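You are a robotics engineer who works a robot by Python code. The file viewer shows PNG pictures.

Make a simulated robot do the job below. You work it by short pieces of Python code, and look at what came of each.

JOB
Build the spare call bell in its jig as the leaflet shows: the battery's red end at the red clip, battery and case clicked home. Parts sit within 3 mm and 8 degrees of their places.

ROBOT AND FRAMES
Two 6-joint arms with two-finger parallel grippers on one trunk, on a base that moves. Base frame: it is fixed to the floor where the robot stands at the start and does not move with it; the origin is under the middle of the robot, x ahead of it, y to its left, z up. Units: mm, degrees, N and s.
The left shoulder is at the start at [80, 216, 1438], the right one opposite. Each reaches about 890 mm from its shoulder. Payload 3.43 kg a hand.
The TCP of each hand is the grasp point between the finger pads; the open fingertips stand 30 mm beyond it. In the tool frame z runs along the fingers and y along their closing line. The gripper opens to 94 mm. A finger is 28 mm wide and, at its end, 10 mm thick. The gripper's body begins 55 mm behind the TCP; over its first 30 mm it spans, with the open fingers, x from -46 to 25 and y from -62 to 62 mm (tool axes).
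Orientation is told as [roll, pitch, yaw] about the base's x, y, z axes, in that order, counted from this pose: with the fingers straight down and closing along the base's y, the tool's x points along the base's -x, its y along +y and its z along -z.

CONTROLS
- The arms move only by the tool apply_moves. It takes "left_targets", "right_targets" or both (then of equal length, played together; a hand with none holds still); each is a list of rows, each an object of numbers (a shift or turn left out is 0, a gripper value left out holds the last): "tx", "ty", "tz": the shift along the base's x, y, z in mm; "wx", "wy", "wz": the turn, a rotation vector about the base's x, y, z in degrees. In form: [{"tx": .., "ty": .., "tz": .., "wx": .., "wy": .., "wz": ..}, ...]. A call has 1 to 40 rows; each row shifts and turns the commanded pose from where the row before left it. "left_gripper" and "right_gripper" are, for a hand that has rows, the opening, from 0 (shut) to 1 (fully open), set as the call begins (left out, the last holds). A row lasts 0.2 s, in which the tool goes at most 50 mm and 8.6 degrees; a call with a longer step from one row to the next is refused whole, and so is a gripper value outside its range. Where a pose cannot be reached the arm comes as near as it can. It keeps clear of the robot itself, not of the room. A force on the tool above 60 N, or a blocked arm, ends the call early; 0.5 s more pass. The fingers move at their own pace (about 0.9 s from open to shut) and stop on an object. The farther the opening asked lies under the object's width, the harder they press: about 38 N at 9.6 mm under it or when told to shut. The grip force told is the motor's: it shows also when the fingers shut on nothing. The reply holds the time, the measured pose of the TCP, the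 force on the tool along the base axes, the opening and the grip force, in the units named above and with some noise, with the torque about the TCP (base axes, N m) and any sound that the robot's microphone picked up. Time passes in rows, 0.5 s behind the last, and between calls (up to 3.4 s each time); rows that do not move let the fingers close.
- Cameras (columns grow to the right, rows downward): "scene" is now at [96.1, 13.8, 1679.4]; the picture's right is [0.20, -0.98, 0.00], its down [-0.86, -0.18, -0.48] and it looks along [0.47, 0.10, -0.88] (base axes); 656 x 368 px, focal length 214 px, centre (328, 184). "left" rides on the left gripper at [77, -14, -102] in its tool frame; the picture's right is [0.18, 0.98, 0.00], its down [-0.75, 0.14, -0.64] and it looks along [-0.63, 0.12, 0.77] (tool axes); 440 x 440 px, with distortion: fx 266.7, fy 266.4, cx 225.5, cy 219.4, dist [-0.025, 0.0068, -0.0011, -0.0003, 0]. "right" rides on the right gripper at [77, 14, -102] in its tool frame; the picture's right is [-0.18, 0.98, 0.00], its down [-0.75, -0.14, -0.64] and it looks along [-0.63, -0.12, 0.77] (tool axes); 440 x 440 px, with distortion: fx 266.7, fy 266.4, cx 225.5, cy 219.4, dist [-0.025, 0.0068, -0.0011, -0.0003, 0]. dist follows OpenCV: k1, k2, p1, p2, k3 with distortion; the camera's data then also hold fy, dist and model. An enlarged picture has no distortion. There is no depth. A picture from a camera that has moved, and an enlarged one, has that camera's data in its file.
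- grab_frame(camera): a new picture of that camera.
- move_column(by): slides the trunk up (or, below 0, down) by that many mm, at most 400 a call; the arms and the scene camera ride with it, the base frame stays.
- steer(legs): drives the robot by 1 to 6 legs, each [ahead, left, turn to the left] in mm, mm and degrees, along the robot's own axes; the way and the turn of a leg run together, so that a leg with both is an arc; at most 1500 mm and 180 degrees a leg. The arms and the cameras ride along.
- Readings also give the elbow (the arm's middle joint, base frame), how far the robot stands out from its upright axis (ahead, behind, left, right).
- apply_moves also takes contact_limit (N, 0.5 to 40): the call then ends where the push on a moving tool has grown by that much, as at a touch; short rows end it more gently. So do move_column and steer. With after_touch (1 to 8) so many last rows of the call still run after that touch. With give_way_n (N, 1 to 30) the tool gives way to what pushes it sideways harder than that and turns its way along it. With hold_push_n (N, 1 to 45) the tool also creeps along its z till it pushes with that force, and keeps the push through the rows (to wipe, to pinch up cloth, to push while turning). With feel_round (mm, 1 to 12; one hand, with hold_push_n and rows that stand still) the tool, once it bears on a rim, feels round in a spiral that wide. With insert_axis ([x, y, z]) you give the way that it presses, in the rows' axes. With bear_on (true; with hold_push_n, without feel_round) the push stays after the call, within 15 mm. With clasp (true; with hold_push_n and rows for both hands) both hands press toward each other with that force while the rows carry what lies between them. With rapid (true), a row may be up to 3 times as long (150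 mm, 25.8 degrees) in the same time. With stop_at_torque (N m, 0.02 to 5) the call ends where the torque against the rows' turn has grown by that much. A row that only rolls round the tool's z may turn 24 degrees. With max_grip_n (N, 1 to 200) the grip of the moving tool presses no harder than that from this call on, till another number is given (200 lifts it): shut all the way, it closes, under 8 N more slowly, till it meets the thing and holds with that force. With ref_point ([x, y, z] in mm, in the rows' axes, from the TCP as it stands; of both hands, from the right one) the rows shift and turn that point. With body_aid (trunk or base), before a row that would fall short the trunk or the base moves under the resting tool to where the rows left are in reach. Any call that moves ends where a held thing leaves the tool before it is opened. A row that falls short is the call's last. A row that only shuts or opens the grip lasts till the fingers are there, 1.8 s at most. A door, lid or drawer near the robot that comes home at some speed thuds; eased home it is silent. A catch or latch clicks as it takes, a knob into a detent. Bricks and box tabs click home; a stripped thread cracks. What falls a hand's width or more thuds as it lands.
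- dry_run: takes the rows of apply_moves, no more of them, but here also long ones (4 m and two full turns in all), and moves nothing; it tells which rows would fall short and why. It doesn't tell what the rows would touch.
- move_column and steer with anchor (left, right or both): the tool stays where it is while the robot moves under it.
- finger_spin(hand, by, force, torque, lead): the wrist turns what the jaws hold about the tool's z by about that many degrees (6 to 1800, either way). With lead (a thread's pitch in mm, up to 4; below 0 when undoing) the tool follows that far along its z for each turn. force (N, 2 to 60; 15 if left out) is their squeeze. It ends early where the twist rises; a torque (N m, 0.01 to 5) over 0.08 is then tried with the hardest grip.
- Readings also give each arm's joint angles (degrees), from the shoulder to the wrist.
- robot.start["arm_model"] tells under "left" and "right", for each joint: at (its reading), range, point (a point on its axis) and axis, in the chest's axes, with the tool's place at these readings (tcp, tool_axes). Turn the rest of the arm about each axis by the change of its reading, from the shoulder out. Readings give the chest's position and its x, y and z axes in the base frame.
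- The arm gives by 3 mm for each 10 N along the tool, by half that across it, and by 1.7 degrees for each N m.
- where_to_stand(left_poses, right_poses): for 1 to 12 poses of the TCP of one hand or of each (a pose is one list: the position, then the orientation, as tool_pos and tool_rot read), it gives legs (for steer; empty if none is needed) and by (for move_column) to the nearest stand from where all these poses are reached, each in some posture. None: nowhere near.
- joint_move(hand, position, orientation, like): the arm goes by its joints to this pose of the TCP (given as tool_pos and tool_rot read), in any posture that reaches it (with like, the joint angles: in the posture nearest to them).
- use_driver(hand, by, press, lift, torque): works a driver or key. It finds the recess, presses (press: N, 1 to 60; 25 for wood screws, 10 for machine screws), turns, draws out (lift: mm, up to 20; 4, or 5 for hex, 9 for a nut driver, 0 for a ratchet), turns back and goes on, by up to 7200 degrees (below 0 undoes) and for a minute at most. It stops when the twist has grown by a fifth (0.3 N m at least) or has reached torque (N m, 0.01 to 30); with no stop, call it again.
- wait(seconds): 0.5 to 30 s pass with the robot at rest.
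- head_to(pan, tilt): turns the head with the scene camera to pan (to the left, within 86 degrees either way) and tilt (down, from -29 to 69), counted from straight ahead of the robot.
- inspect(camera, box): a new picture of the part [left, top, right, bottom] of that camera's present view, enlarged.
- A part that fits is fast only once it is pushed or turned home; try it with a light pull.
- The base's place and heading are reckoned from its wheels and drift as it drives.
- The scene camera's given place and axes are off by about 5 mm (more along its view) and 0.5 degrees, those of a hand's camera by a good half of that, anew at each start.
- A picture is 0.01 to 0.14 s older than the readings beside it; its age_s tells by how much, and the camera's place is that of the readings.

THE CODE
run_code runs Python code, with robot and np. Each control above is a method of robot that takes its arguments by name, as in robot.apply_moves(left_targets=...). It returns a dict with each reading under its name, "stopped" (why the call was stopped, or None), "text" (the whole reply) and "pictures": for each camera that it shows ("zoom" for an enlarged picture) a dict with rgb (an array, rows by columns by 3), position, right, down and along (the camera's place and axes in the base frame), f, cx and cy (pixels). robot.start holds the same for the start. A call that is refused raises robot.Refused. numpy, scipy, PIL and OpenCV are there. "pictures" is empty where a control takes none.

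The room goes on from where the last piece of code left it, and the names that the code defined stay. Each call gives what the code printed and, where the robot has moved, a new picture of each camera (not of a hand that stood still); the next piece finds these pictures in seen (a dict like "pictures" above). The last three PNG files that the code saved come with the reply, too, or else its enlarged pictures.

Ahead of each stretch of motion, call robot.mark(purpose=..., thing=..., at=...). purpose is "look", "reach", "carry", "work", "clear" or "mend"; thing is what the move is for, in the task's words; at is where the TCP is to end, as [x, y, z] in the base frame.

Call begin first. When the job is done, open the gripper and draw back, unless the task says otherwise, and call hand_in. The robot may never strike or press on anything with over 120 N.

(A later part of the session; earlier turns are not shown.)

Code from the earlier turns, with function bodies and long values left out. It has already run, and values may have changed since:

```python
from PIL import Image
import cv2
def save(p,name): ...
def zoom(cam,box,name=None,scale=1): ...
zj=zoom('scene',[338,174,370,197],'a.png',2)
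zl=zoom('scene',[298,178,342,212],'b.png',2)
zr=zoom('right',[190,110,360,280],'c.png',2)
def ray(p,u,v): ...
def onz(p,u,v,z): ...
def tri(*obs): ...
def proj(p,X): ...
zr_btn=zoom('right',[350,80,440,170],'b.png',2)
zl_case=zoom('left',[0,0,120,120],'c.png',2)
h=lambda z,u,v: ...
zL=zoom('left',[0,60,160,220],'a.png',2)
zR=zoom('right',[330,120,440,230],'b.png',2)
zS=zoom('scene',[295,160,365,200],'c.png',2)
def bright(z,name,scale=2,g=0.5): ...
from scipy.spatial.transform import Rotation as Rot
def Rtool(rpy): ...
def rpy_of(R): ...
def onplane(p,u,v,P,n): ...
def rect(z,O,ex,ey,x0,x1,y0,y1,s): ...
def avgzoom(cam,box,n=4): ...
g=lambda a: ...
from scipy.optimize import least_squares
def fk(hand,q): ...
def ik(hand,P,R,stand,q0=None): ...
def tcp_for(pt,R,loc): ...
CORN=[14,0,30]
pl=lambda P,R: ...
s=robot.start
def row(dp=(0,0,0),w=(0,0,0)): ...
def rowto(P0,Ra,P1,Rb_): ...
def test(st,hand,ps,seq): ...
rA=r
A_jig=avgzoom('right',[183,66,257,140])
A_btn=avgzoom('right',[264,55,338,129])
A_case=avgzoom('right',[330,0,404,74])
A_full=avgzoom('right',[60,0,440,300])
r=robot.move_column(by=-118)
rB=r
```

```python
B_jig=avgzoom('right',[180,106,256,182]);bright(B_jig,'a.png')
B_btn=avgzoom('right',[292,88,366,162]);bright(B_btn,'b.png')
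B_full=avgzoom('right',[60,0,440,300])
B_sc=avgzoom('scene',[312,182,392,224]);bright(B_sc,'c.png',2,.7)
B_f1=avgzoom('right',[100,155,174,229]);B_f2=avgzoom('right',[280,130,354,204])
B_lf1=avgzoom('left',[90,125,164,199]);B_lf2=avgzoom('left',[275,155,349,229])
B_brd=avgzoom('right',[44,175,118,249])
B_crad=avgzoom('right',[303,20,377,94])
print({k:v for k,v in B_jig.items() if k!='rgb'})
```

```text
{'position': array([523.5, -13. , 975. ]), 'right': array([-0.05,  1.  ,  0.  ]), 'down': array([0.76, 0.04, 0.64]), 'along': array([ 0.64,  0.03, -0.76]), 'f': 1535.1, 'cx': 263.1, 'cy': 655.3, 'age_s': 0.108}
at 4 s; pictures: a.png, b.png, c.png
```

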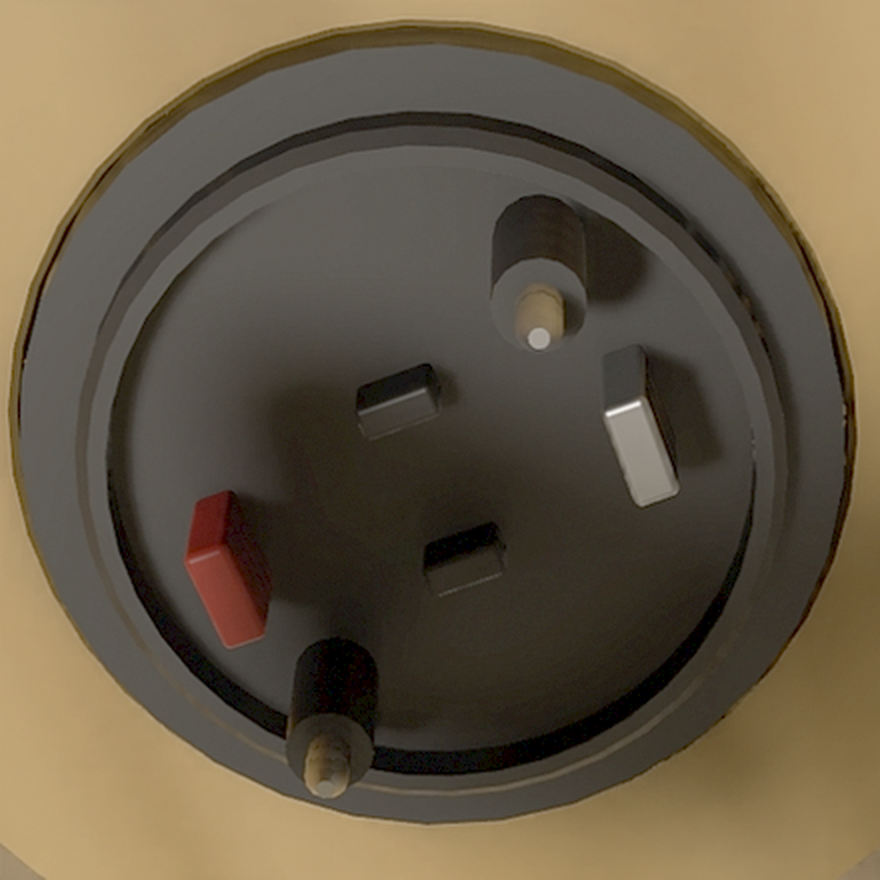

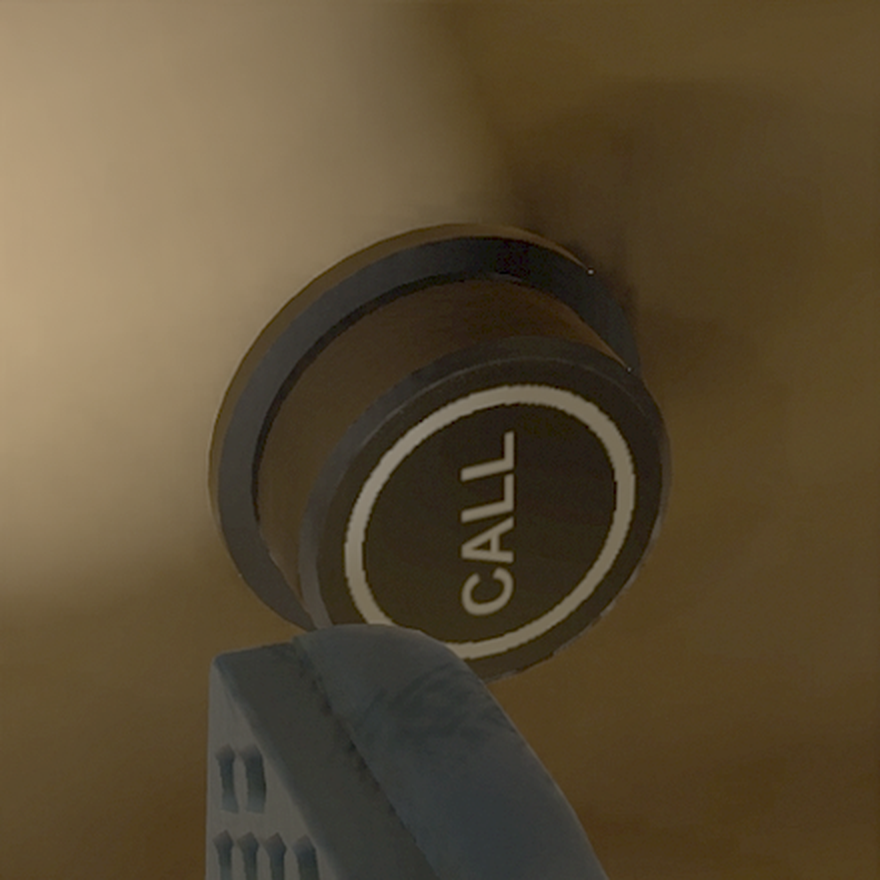

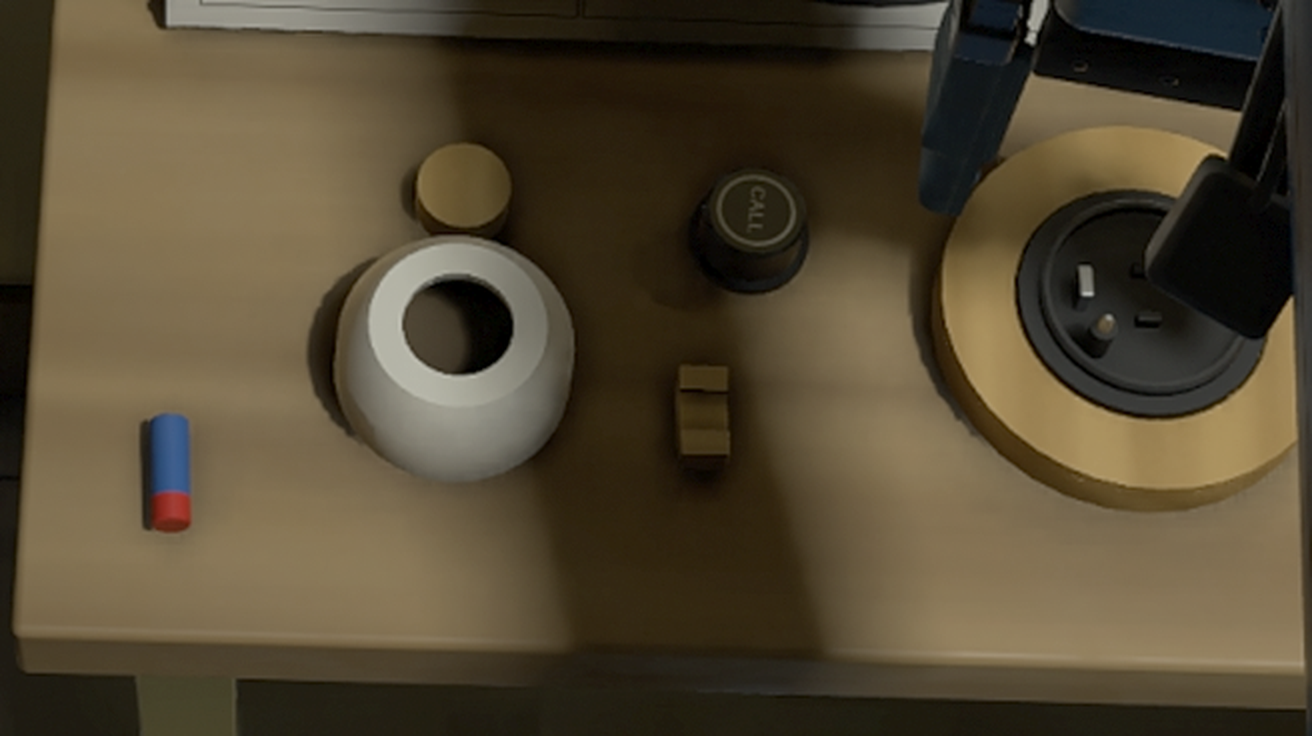

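```python
obs=dict(pinN=((518.5,342.5),(539,337.5)),pinF=((362,705),(326.5,787.5)),postN=((519,321),(538.5,303)),postF=((365,684),(330,754)),red=((290.5,562.5),(227.5,598.5)),grey=((593.5,445.5),(641.5,453)),gN=((416.5,422),(400,413)),gF=((464.5,550),(464,572)),ring=((441,464),(430,474)))
for k,(a,b) in obs.items(): print(k,*tri(h(A_jig,*a),h(B_jig,*b)))
print('L corner',tri(h(A_btn,465,403),h(B_btn,510,432)))
bright(B_f1,'a.png');bright(B_f2,'b.png')
im=np.hstack([A_full['rgb'],B_full['rgb']]);bright(dict(rgb=im),'c.png',2,.7)
```

```text
pinN [601.47  -8.92 787.13] [0.5308190190821014, 0.5308190190821023]
pinF [637.58 -22.63 782.  ] [0.7538110433128943, 0.7538110433128987]
postN [600.35  -8.96 784.38] [0.4899426960634472, 0.48994269606344293]
postF [636.55 -22.49 779.02] [0.7120522355953165, 0.712052235595312]
red [625.93 -30.04 776.2 ] [0.8227053280835847, 0.8227053280836001]
grey [612.38  -1.3  779.48] [0.3962538029278559, 0.3962538029278257]
gN [612.73 -18.06 773.8 ] [0.708645369762642, 0.7086453697626439]
gF [624.87 -13.1  772.97] [0.5511592307647895, 0.5511592307647861]
ring [615.41 -15.69 777.48] [0.5575384912199797, 0.55753849121997]
L corner (array([596.79,  77.89, 765.87]), [0.4137364756696865, 0.4137364756696257])
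at 4 s; pictures: a.png, b.png, c.png
```

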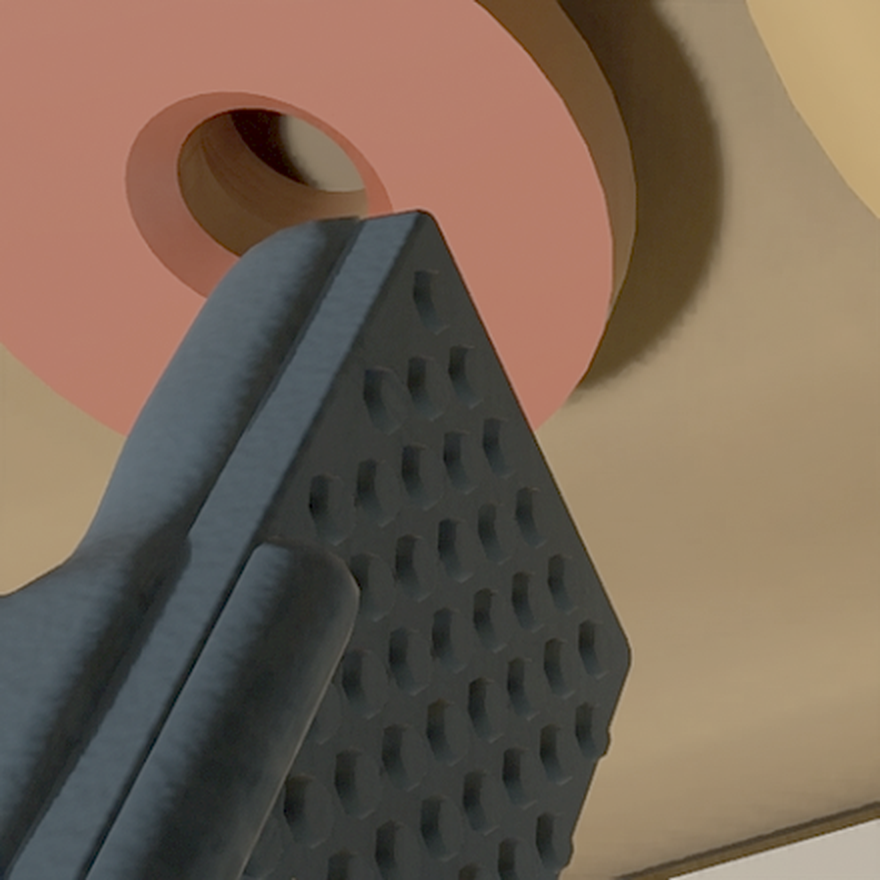

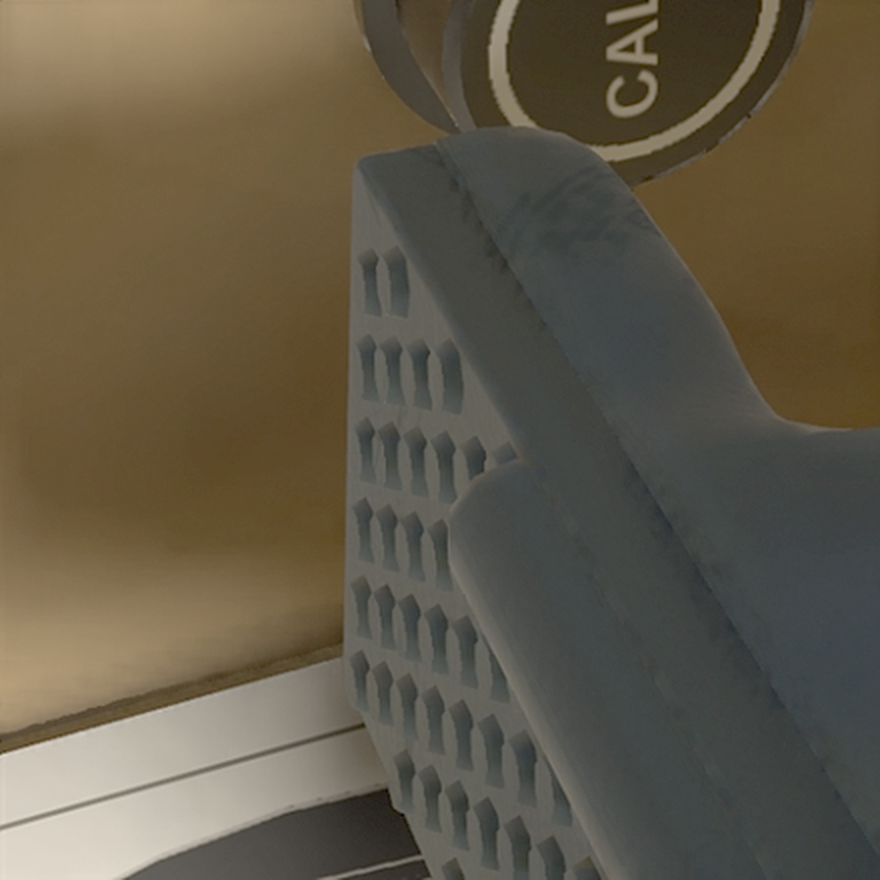

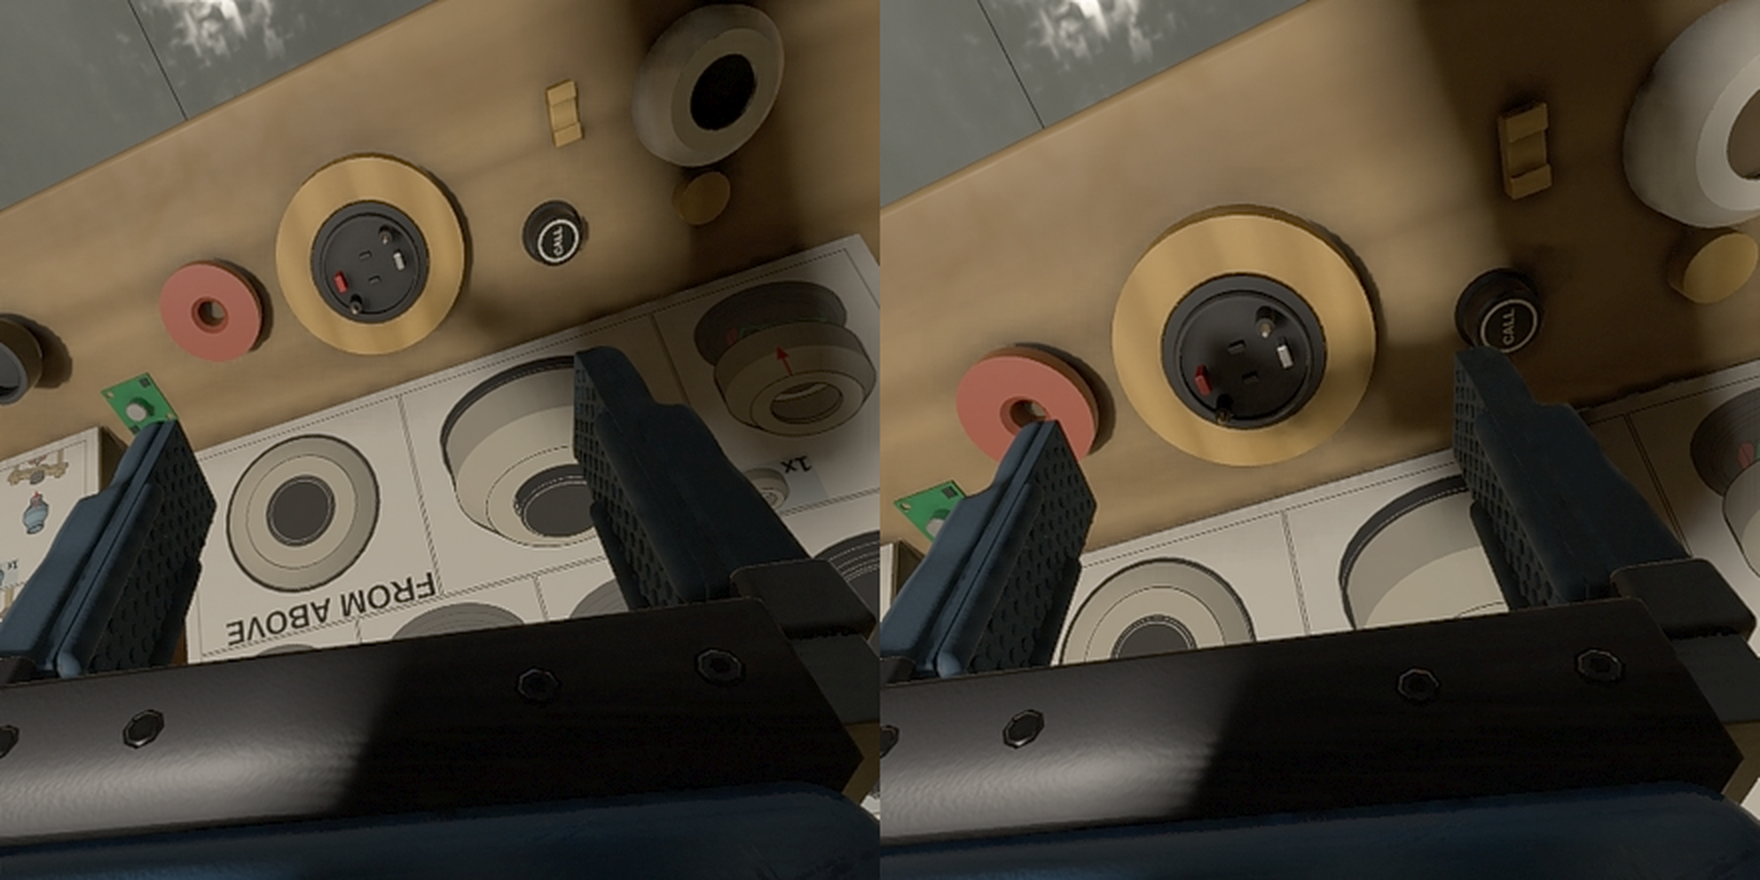

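```python
def cam_R(p): return np.stack([p['right'],p['down'],p['along']],1).astype(float)
def setpose(p,C,R):
    q=dict(p);q['position']=np.array(C,float);q['right'],q['down'],q['along']=R[:,0],R[:,1],R[:,2];return q
def meanR(Rs): return Rot.from_matrix(np.array(Rs)).mean().as_matrix()
RA=meanR([cam_R(A_jig),cam_R(B_jig)])
print(Rot.from_matrix(cam_R(A_jig)@cam_R(B_jig).T).as_rotvec(degrees=True))
for k,(a,b) in obs.items(): print(k,*tri(h(setpose(A_jig,[522.5,-14.5,1093.7],RA),*a),h(setpose(B_jig,[522.5,-14.5,975.7],RA),*b)))
print('L corner',tri(h(setpose(A_btn,[522.5,-14.5,1093.7],RA),465,403),h(setpose(B_btn,[522.5,-14.5,975.7],RA),510,432)))
# nominal mounts
for rr,p in ((s,s['pictures']['right']),(rA,A_jig),(rB,B_jig)):
    R=Rtool(rr['right_tool_rot']);print((R.T@cam_R(p)*100).T.ravel(),R.T@(p['position']-np.array(rr['right_tool_pos'])))
MR=meanR([Rtool(rr['right_tool_rot']).T@cam_R(p) for rr,p in ((s,s['pictures']['right']),(rA,A_jig),(rB,B_jig))])
ML=meanR([Rtool(rr['left_tool_rot']).T@cam_R(p) for rr,p in ((s,s['pictures']['left']),(rB,B_lf1))])
print(MR.T*100,ML.T*100)
fo=[(B_f1,(428,205),(14,-47,30)),(B_f1,(634,655),(-14,-47,30)),(B_f2,(355,155),(14,47,30)),(B_f2,(343,668),(-14,47,30))]
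for z,uv,X in fo: print(uv,proj(setpose(z,[77,14,-102],MR),X)*2)
bright(B_lf1,'a.png');bright(B_lf2,'b.png')
```

```text
[ 0.04  0.15 -0.08]
pinN [610.46  -8.98 762.93] [0.2949262235533767, 0.29492622355336184]
pinF [645.87 -23.79 766.54] [0.3435957283288193, 0.3435957283288328]
postN [609.47  -9.   759.12] [0.33813515291096785, 0.3381351529109882]
postF [644.97 -23.65 762.96] [0.38616168668638096, 0.3861616866863786]
red [634.01 -31.77 759.01] [0.4118926107235584, 0.41189261072354116]
grey [621.78  -0.65 756.41] [0.28238908587742556, 0.28238908587744005]
gN [621.7  -19.02 751.4 ] [0.3223810160560858, 0.3223810160560886]
gF [634.02 -13.62 752.77] [0.3901315443894101, 0.39013154438940606]
ring [624.3  -16.43 756.28] [0.4352743375747074, 0.43527433757472483]
L corner (array([602.68,  83.77, 748.27]), [0.4619210130813189, 0.4619210130812575])
[-18.64  98.25   0.07 -75.29 -14.23 -64.25 -63.12 -12.03  76.63] [ 77.53  13.73 -99.86]
[-18.41  98.29  -0.06 -75.6  -14.2  -63.9  -62.82 -11.71  76.92] [  78.23   15.39 -102.21]
[-18.27  98.31  -0.03 -75.36 -14.03 -64.23 -63.14 -11.72  76.65] [  77.34   15.14 -100.57]
[[-18.44  98.29  -0.01]
 [-75.42 -14.15 -64.12]
 [-63.03 -11.82  76.73]] [[ 18.44  98.28  -0.07]
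 [-75.28  14.08 -64.3 ]
 [-63.19  11.91  76.59]]
(428, 205) [[461.7  159.77]]
(634, 655) [[668.6  624.16]]
(355, 155) [[365.35 104.21]]
(343, 668) [[355.11 640.52]]
at 4 s; pictures: a.png, b.png
```

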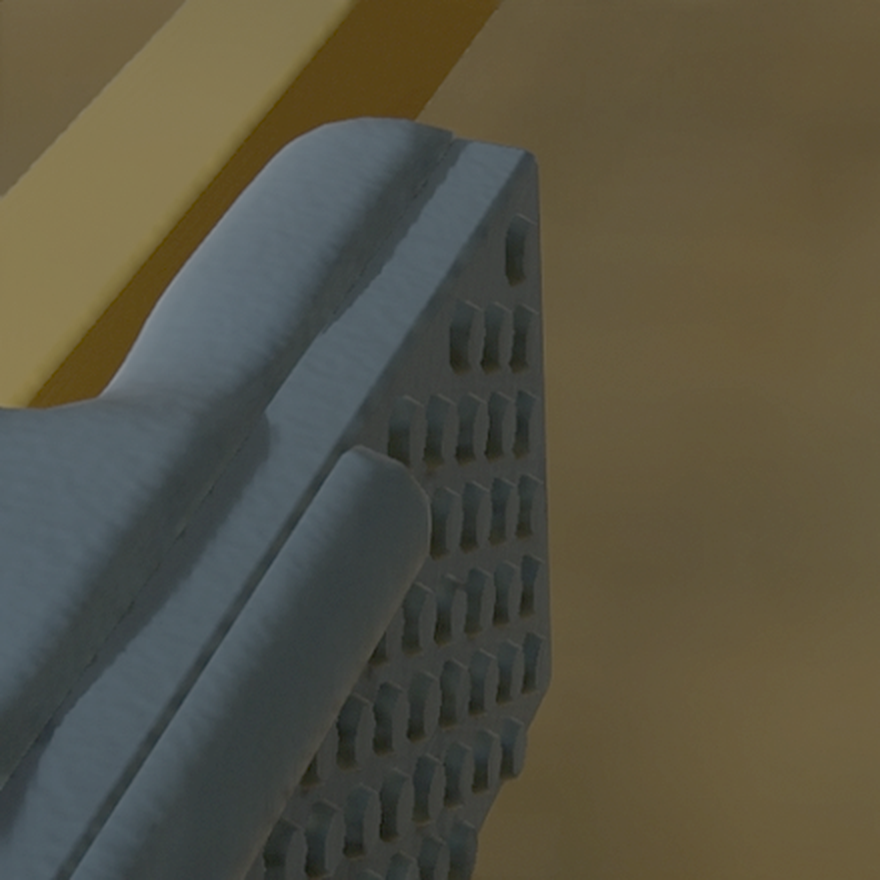

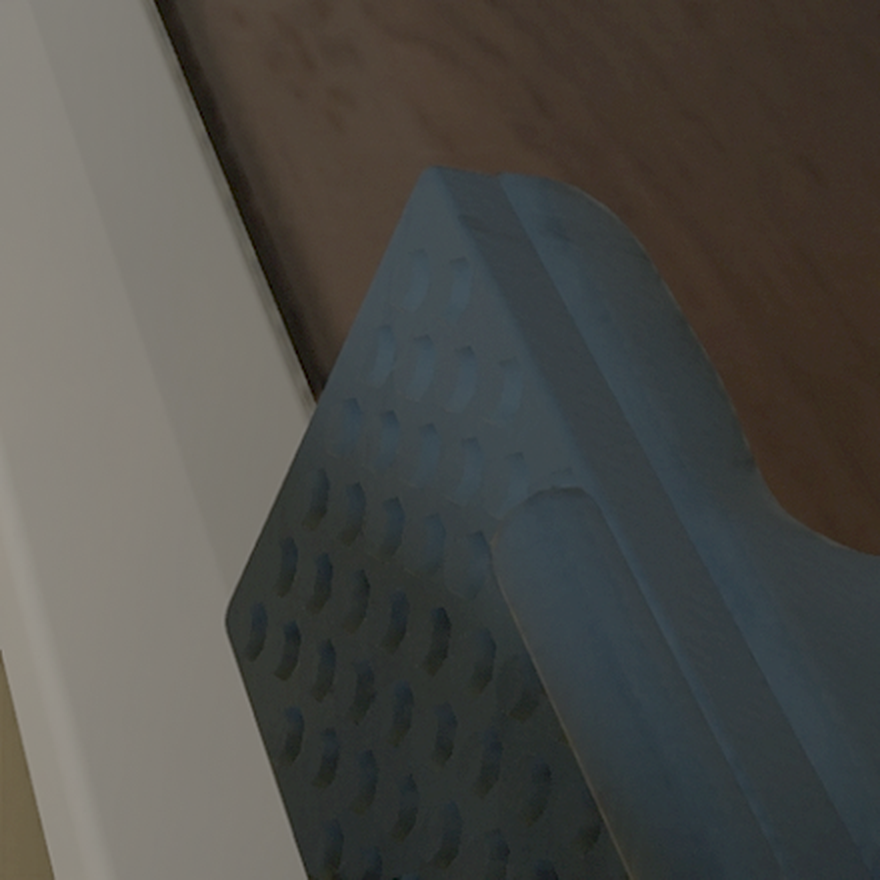

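```python
MOUNT={'right':(np.array([77.,14,-102]),MR),'left':(np.array([77.,-14,-102]),ML)}
def corr(p,e):
    R=cam_R(p);return setpose(p,np.array(p['position'])+R@e[:3],R@Rot.from_rotvec(np.radians(e[3:])).as_matrix())
VIEWS={}  # name:(cam,before drive, reference picture)
OBS=[];FOBS=[]
def addview(n,cam,p,pre=False): VIEWS[n]=(cam,pre,p)
def ob(view,z,name,u,v,sig=1.5): OBS.append((view,z,name,u/2,v/2,sig/2))
def fob(cam,z,sx,sy,w,u,v,sig=3): FOBS.append((cam,z,sx,sy,w,u/2,v/2,sig/2))
addview('S0','scene',zj,True);addview('R0','right',zr,True);addview('L0','left',zL,True)
addview('RA','right',A_jig);addview('RB','right',B_jig);addview('SB','scene',B_sc)
for k,(a,b) in obs.items():
    if k!='ring': ob('RA',A_jig,k,*a);ob('RB',B_jig,k,*b)
ob('R0',zr,'red',603,349,2);ob('S0',zj,'red',776,291,2);ob('S0',zj,'grey',564,328,2);ob('SB',B_sc,'grey',1086,279,1.5)
ob('RA',A_btn,'btn',454,472);ob('RB',B_btn,'btn',490,521);ob('R0',zr_btn,'btn',389,639);ob('S0',zl,'btn',958,136);ob('SB',B_sc,'btn',756,209)
ob('L0',zL,'lf',315,419.5);ob('R0',zR,'lf',787,324.5);ob('S0',zS,'lf',528,300.5);ob('SB',B_sc,'lf',581,17);ob('RA',A_full,'lf',652,314.5)
ob('S0',zS,'lf2',1063,209);ob('RA',A_full,'lf2',401,395);ob('RB',B_full,'lf2',1283-880,512)
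ob('S0',zl,'cyl',632,176);ob('L0',zl_case,'cyl',390,629,3);ob('SB',B_sc,'cyl',464,186)
ob('S0',zl,'case',657,326);ob('L0',zl_case,'case',115,269,4);ob('SB',B_sc,'case',458,324);ob('RA',A_case,'case',515,372,4)
ob('S0',zS,'lfc',135,390);ob('L0',zL,'lfc',767,294);ob('SB',B_sc,'lfc',166,27);ob('RA',A_full,'lfc',860,235)
fob('right',B_f1,1,-1,94,428,205);fob('right',B_f1,-1,-1,94,634,655);fob('right',B_f2,1,1,94,355,155);fob('right',B_f2,-1,1,94,343,668)
fob('left',B_lf1,1,-1,94,538,150);fob('left',B_lf1,-1,-1,94,553,685);fob('left',B_lf2,1,1,94,430,162);fob('left',B_lf2,-1,1,94,223,622)
def model(g):
    c=np.array([g['cx'],g['cy'],g['cz']]);a=np.radians(g['yaw']);X=np.array([np.cos(a),np.sin(a),0]);Y=np.array([-X[1],X[0],0]);Z=np.array([0,0,1.])
    d=g['px']*X+g['py']*Y
    return dict(pinF=c+d+g['hpin']*Z,pinN=c-d+g['hpin']*Z,postF=c+d+g['hpost']*Z,postN=c-d+g['hpost']*Z,red=c+g['xc']*X+g['hc']*Z,grey=c-g['xc']*X+g['hc']*Z,gF=c+g['yg']*Y+g['hg']*Z,gN=c-g['yg']*Y+g['hg']*Z)
G0=dict(cx=(620,50),cy=(-16,50),cz=(757,50),yaw=(-67.5,10),px=(14,1),py=(14,1),hpin=(18.5,1),hpost=(12,.3),xc=(17,1),hc=(10,.5),yg=(6.9,1),hg=(4.3,.5))
def bundle(verbose=True):
    global G,ME,VE,PT,FG,ODO
    gk=list(G0);mk=model({k:v[0] for k,v in G0.items()})
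    free=sorted({o[2] for o in OBS}-set(mk));vn=list(VIEWS);cams=['right','left','scene']
    p0=[tri(*[(o[1],o[3],o[4]) for o in OBS if o[2]==n])[0] for n in free]
    x0=np.r_[[G0[k][0] for k in gk],np.zeros(18),np.zeros(6*len(vn)),np.zeros(3),[14,0.3,30],np.ravel(p0)]
    sg=np.r_[[G0[k][1] for k in gk],[2,2,3,.3,.3,.3]*2,[4,4,6,.5,.5,.5],[.9,.9,.9,.1,.1,.1]*len(vn),[3,3,.3],[.3,.5,.5],[1e3]*(3*len(free))]
    def un(x):
        i=len(gk);g=dict(zip(gk,x[:i]));me=dict(zip(cams,x[i:i+18].reshape(3,6)));i+=18
        ve=dict(zip(vn,x[i:i+6*len(vn)].reshape(-1,6)));i+=6*len(vn);od=x[i:i+3];fg=x[i+3:i+6]
        pt=dict(zip(free,x[i+6:].reshape(-1,3)));pt.update(model(g));return g,me,ve,od,fg,pt
    def pj(z,C,R,X):
        c=R.T@(X-C);return np.array([z['cx']+z['f']*c[0]/c[2],z['cy']+z['f']*c[1]/c[2]])
    def f(x):
        g,me,ve,od,fg,pt=un(x);res=[];cp={}
        for n,(cam,pre,p) in VIEWS.items():
            q=corr(p,me[cam]+ve[n]);C,R=q['position'],cam_R(q)
            if pre:
                Rz=Rot.from_euler('z',od[2],degrees=True).as_matrix();C=Rz@C+[od[0],od[1],0];R=Rz@R
            cp[n]=(C,R)
        for vw,z,n,u,v,sig in OBS: res.append((pj(z,*cp[vw],pt[n])-[u,v])/sig)
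        mp={c:(MOUNT[c][0]+MOUNT[c][1]@me[c][:3],MOUNT[c][1]@Rot.from_rotvec(np.radians(me[c][3:])).as_matrix()) for c in MOUNT}
        for cam,z,sx,sy,w,u,v,sig in FOBS: res.append((pj(z,*mp[cam],np.array([sx*fg[0],sy*(w/2+fg[1]),fg[2]]))-[u,v])/sig)
        f.cp,f.mp=cp,mp
        return np.r_[np.ravel(res),(x-x0)/sg]
    so=least_squares(f,x0,loss='soft_l1',f_scale=2.0,x_scale='jac');f(so.x)
    G,ME,VE,ODO,FG,PT=un(so.x);global CP,MP;CP,MP=f.cp,f.mp
    sd=np.sqrt(np.diag(np.linalg.inv(so.jac.T@so.jac)));S=un(sd)
    print('cost',so.cost,len(OBS),len(FOBS))
    print({k:(round(float(G[k]),2),round(float(S[0][k]),2)) for k in G})
    if verbose:
        for c in ME: print(c,ME[c],S[1][c])
        print('odo',ODO,'finger',FG)
        for n in vn: print(n,VE[n])
    for n in free: print(n,PT[n],S[5][n])
    for o,e in zip(OBS+FOBS,so.fun[:2*(len(OBS)+len(FOBS))].reshape(-1,2)):
        if np.abs(e).max()>2.5: print('  big',o[0],o[2],o[3],e)
def W(view,z): return setpose(z,*CP[view])
def T(cam,z): return setpose(z,*MP[cam])
bundle()
```

```text
cost 23.83684182340518 44 8
{'cx': (622.61, 1.27), 'cy': (-14.91, 0.84), 'cz': (755.43, 2.19), 'yaw': (-66.9, 0.24), 'px': (13.56, 0.11), 'py': (13.68, 0.11), 'hpin': (17.6, 0.31), 'hpost': (11.99, 0.24), 'xc': (16.37, 0.12), 'hc': (10.01, 0.27), 'yg': (6.73, 0.08), 'hg': (4.53, 0.28)}
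right [ 1.01 -2.14 -0.53 -0.17  0.05 -0.06] [0.57 0.65 1.3  0.21 0.19 0.09]
left [ 0.7   0.08  1.19  0.1   0.27 -0.12] [0.69 0.71 1.29 0.23 0.23 0.09]
scene [2.4  0.23 4.71 0.18 0.28 0.27] [3.39 3.29 3.26 0.21 0.21 0.16]
odo [-0.37  0.47  0.12] finger [13.74  0.69 29.88]
S0 [ 0.32  0.08  0.27 -0.01  0.06  0.01]
R0 [ 0.02  0.33 -0.46 -0.02  0.03  0.01]
L0 [ 0.33 -0.21  0.17  0.01  0.03  0.02]
RA [ 0.38  0.5   0.65 -0.04  0.01 -0.08]
RB [-0.62 -0.53 -0.4   0.04 -0.07  0.05]
SB [-0.2  -0.07 -0.17  0.02 -0.04 -0.  ]
btn [604.96  82.74 755.08] [1.24 0.93 2.  ]
case [538.26 137.7  766.91] [1.19 0.99 2.  ]
cyl [582.57 154.05 749.99] [1.34 1.02 2.22]
lf [642.39 145.99 748.91] [1.45 1.03 2.18]
lf2 [699.75   6.25 751.77] [3.31 0.98 4.95]
lfc [596.33 246.03 743.55] [1.43 1.21 2.36]
at 4 s; pictures: none, as the robot has not moved
```

```python
B_bat=avgzoom('scene',[310,201,336,217],6)
def overlay(z,name,curves,scale=2,g=.6,r=1):
    a=(255*(z['rgb']/255.)**g).astype(np.uint8);a=cv2.resize(a,None,fx=scale,fy=scale,interpolation=cv2.INTER_CUBIC)
    cols=[(0,255,0),(255,0,255),(0,255,255),(255,255,0),(255,80,0)]
    for i,c in enumerate(curves):
        for u,v in proj(z,c)*scale-.5:
            if abs(u)<5000 and abs(v)<5000: cv2.circle(a,(int(round(u*4)),int(round(v*4))),4*r,cols[i%5],-1,cv2.LINE_AA,2)
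    if name: Image.fromarray(a).save(name)
    return a
def circ(c,rad,n=(0,0,1),N=48):
    n=np.array(n,float);n/=np.linalg.norm(n);a=np.cross(n,[1,0,0] if abs(n[0])<.8 else [0,1,0]);a/=np.linalg.norm(a);b=np.cross(n,a);t=np.linspace(0,2*np.pi,N,endpoint=False)[:,None]
    return np.array(c)+rad*(np.cos(t)*a+np.sin(t)*b)
def seg(a,b,N=12): return np.linspace(a,b,N)
dirv=lambda a:np.array([np.cos(np.radians(a)),np.sin(np.radians(a)),0])
def batmask(z):
    a=z['rgb'].astype(float);R_,G_,B_=a[...,0],a[...,1],a[...,2]
    m=((B_>R_*1.0)|(R_>2.0*G_+4)).astype(np.uint8);m=cv2.morphologyEx(m,cv2.MORPH_CLOSE,np.ones((9,9)))
    n,l,st,_=cv2.connectedComponentsWithStats(m);return l==1+np.argmax(st[1:,4])
def support(pts,N=24):
    t=np.linspace(0,2*np.pi,N,endpoint=False);return (pts@np.stack([np.cos(t),np.sin(t)])).max(0)
z=W('SB',B_bat);m=batmask(z);pts=np.argwhere(m)[:,::-1]+.5;sp=support(pts,48)
def batpts(c,d,L,r_): return np.vstack([circ(c+d*L/2,r_,d),circ(c-d*L/2,r_,d)])
fb=lambda x:batpts(np.array([x[0],x[1],744]),dirv(x[2]),x[3],x[4])
so=least_squares(lambda x:support(proj(z,fb(x)),48)-sp,[482,188,206,28,5]);print(so.x,np.abs(so.fun).max())
overlay(z,'a.png',[fb(so.x)]);BAT=so.x
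```

```text
[481.2  190.08 205.97  27.36   4.82] 2.0729285988818447
at 4 s; pictures: a.png
```

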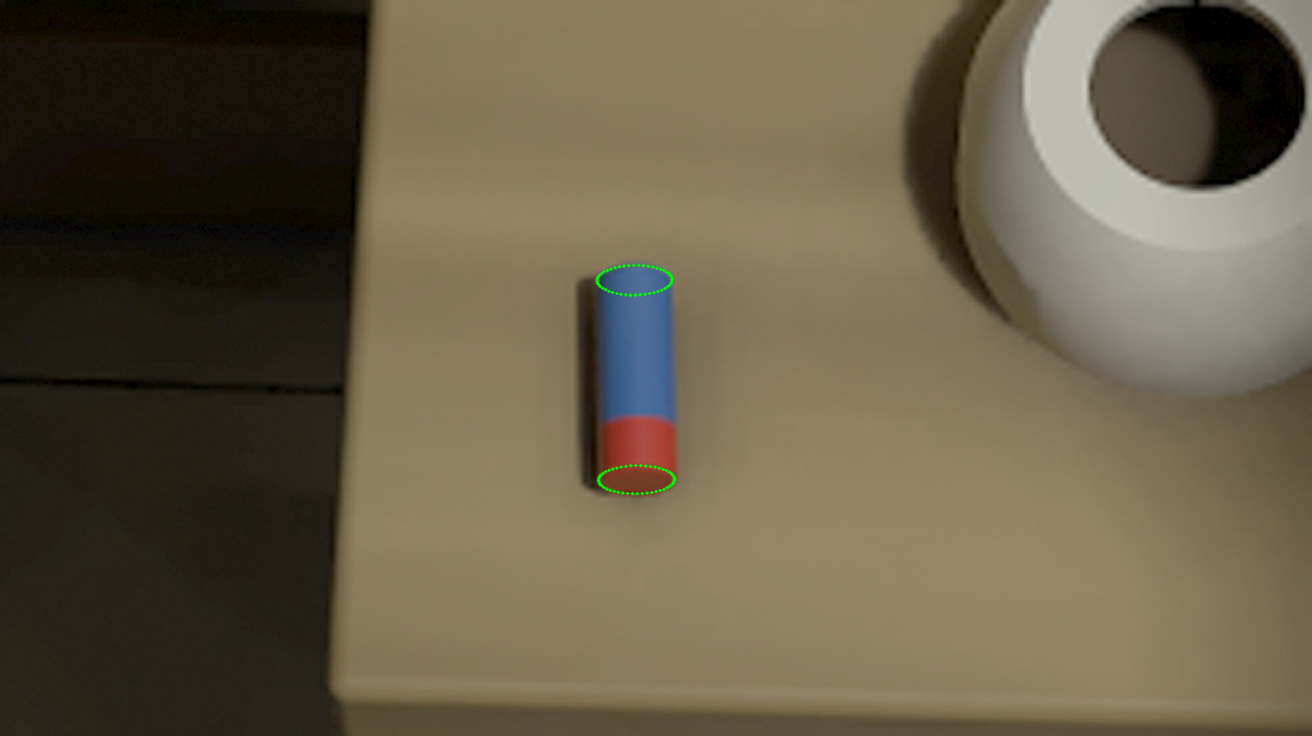

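```python
CMD={'right':[np.array([601.5,-11.,874.]),Rtool([0,-.1,13.2])],'left':[np.array([551.6,450.6,848.2]),Rtool([0,0,13.2])]}
LOG=[]
def plan(hand,pts,R1=None,loc=(0,0,0),v=42,wv=7.5,n=None,rspan=(0,1)):
    """Bezier path of tool point loc through control points pts, eased; returns poses"""
    P0,Ra=CMD[hand];loc=np.array(loc,float);R1=Ra if R1 is None else R1
    cp=np.array([P0+Ra@loc]+[np.array(p,float) for p in pts]);w=Rot.from_matrix(R1@Ra.T).as_rotvec()
    def at(s_):
        c=cp.copy()
        while len(c)>1: c=c[:-1]*(1-s_)+c[1:]*s_
        k=np.clip((s_-rspan[0])/(rspan[1]-rspan[0]),0,1)
        R=Rot.from_rotvec(w*k).as_matrix()@Ra;return c[0]-R@loc,R
    for N in ([n] if n else range(1,41)):
        t=np.arange(N+1)/N;ss=.35*t+.65*(3*t**2-2*t**3);ps=[at(x) for x in ss]
        ok=all(np.linalg.norm(b[0]-a[0])<=v and np.degrees(Rot.from_matrix(b[1]@a[1].T).magnitude())<=wv for a,b in zip(ps,ps[1:]))
        if ok: break
    return ps
def rows_of(ps): return [rowto(*a,*b) for a,b in zip(ps,ps[1:])]
def report(r,hands):
    print('t',r['t'],'stopped',r['stopped'],'trunk',r['trunk travel left (down, up)'],'chest',r['chest position'])
    for hd in hands:
        print(hd,r[hd+'_tool_pos'],r[hd+'_tool_rot'],'cmd',CMD[hd][0],rpy_of(CMD[hd][1]),'F',r[hd+'_ft_force'],'M',r[hd+'_moment'],'w',r[hd+'_gripper_width'],r[hd+'_grasp_force'],'q',r[hd+'_joint angles'])
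    known=set(robot.start.keys())
    for ln in r['text'].split('\n'):
        if ln.split(':')[0] not in known: print('  >>',ln)
def run(right=None,left=None,still=0,**kw):
    a={}
    for hd,ps in (('right',right),('left',left)):
        if ps is not None: a[hd+'_targets']=rows_of(ps)+[row()]*still
    r=robot.apply_moves(**a,**kw);hands=[]
    for hd,ps in (('right',right),('left',left)):
        if ps is None: continue
        hands.append(hd)
        if r['stopped']: CMD[hd]=[np.array(r[hd+'_tool_pos'],float),ps[-1][1]]
        else: CMD[hd]=[ps[-1][0].copy(),ps[-1][1].copy()]
    LOG.append((r,{k:[x.copy() for x in v] for k,v in CMD.items()}));report(r,hands);return r
Rb=Rtool([0,-45,26]);bc=np.array([481.2,190.1,744])
hov=bc+[0,0,28]-10*dirv(26)
ps=plan('right',[[500,140,860],hov+[0,0,40],hov],Rb,CORN)
print(len(ps),robot.dry_run(right_targets=rows_of(ps))['text'])
print(np.array([p+R@CORN for p,R in ps]))
```

```text
12 every row is in reach
[[587.92 -14.18 843.98]
 [575.93   6.82 845.82]
 [558.75  36.85 847.1 ]
 [539.4   70.56 846.17]
 [520.52 103.28 841.91]
 [504.05 131.66 834.09]
 [491.1  153.84 823.3 ]
 [481.97 169.33 810.79]
 [476.35 178.81 798.09]
 [473.47 183.62 786.66]
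 [472.4  185.41 777.68]
 [472.21 185.72 772.  ]]
at 4 s; pictures: scene
```

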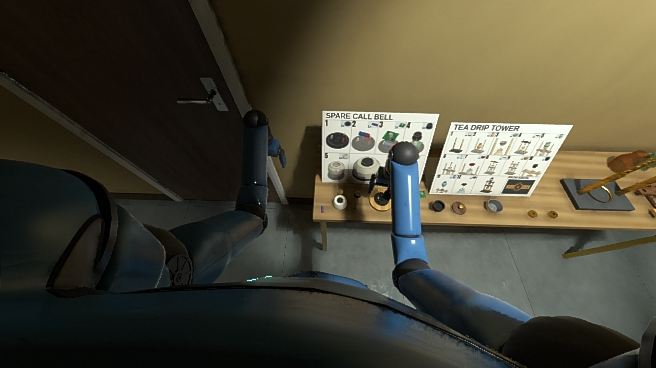

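```python
robot.mark(purpose='reach',thing='battery',at=[float(x) for x in tcp_for(bc-[0,0,3.5],Rb,CORN)])
r=run(right=ps,right_gripper=0.27);rC=r
```

```text
t 6.3 stopped None trunk [-652.0, 188.0] chest [93.0, -4.4, 1320.1]
right [461.3, 182.0, 802.6] [0.0, -44.8, 26.0] cmd [462.04 180.76 803.11] [  0. -45.  26.] F [-0.1, 0.1, -0.1] M [-0.01, -0.05, -0.01] w 25.9 0.0 q [-57.3, -3.8, 0.0, 99.0, -33.3, -64.2, 50.9]
  >> right joints allow a turn about the tool's z of: [120.0, -220.0]
at 6 s; pictures: scene, right
```

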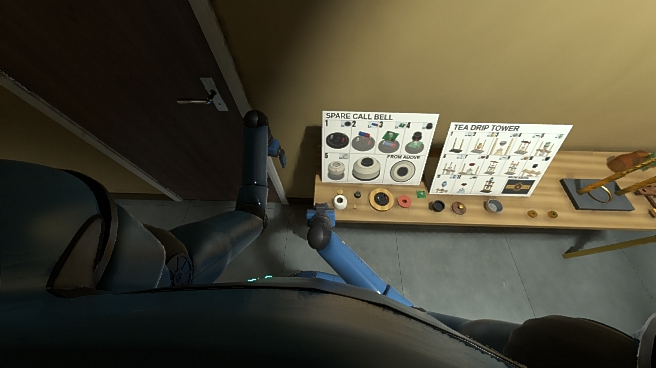

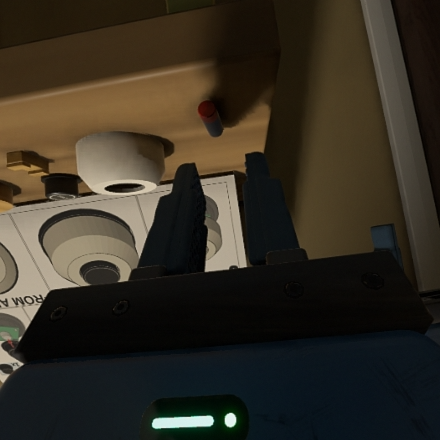

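```python
C_bat=avgzoom('right',[175,82,249,156]);bright(C_bat,'a.png')
C_fin=avgzoom('right',[170,135,270,235]);bright(C_fin,'b.png')
C_case=avgzoom('right',[35,105,175,245]);bright(C_case,'c.png')
C_jig=avgzoom('scene',[362,188,402,211],6);C_brd=avgzoom('scene',[402,183,442,206],6);C_sc=avgzoom('scene',[305,175,445,230],4)
```

```text
at 6 s; pictures: a.png, b.png, c.png
```

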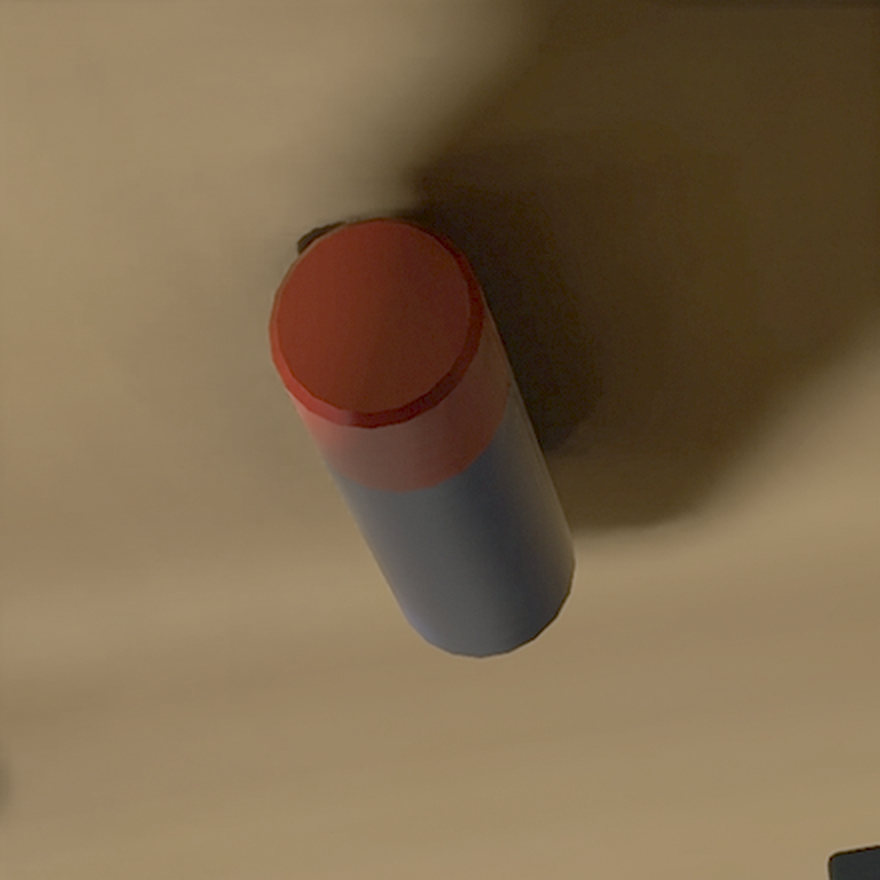

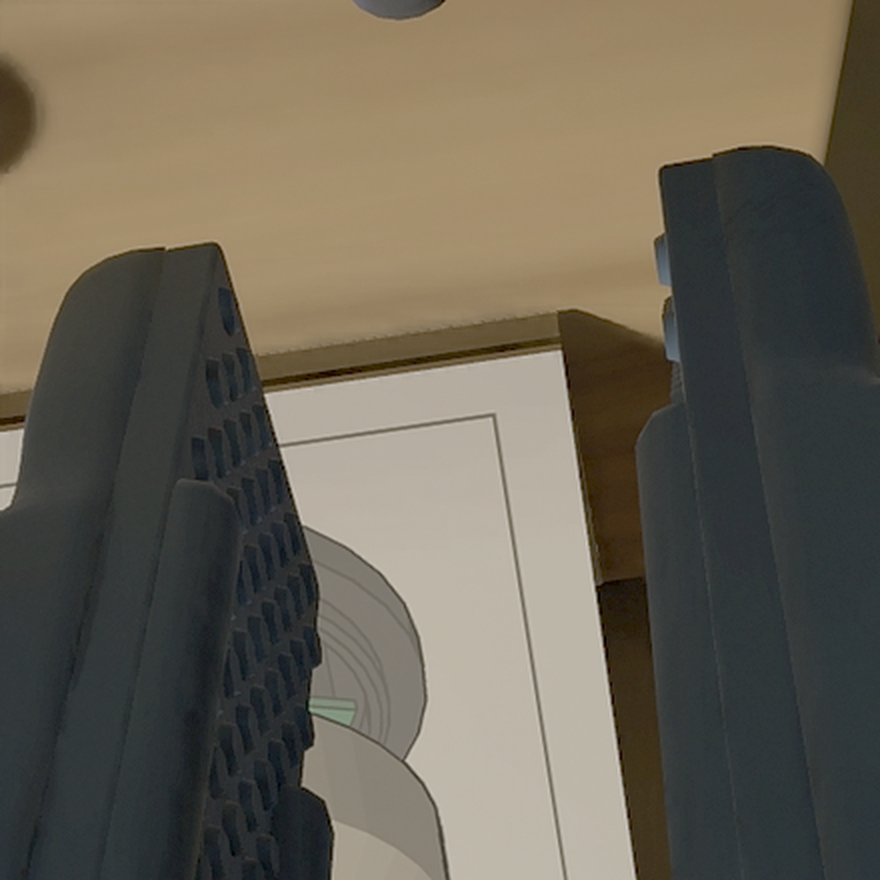

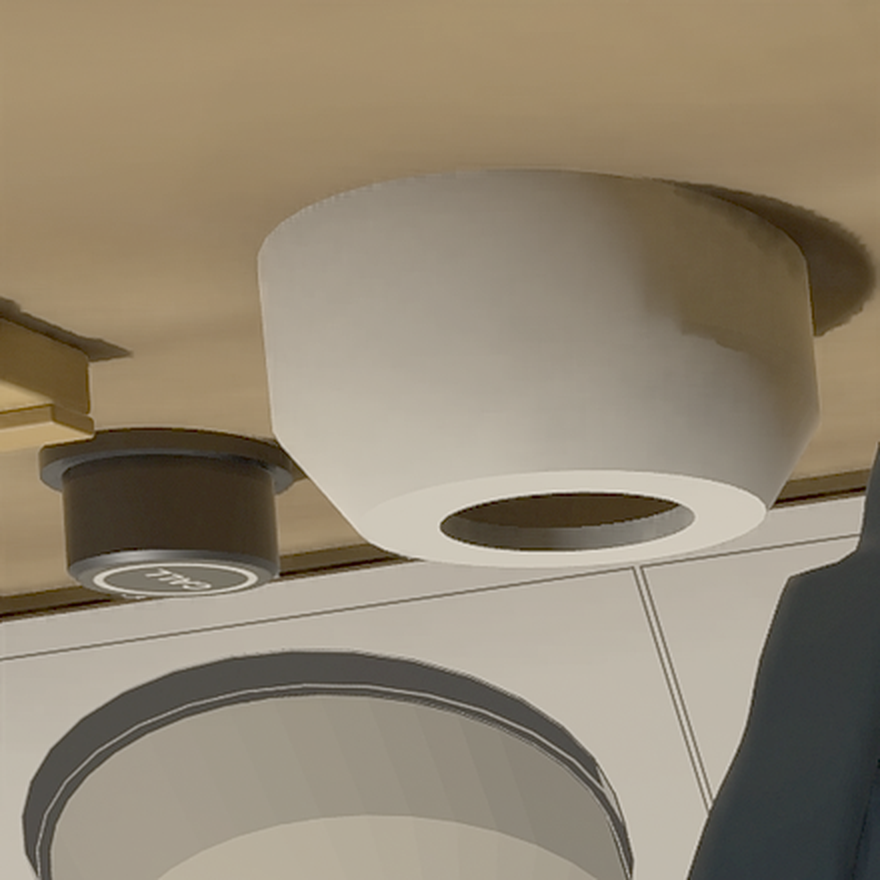

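```python
bright(C_jig,'a.png',2,.6);bright(C_brd,'b.png',2,.7);bright(C_sc,'c.png',2,.7)
```

```text
at 6 s; pictures: a.png, b.png, c.png
```

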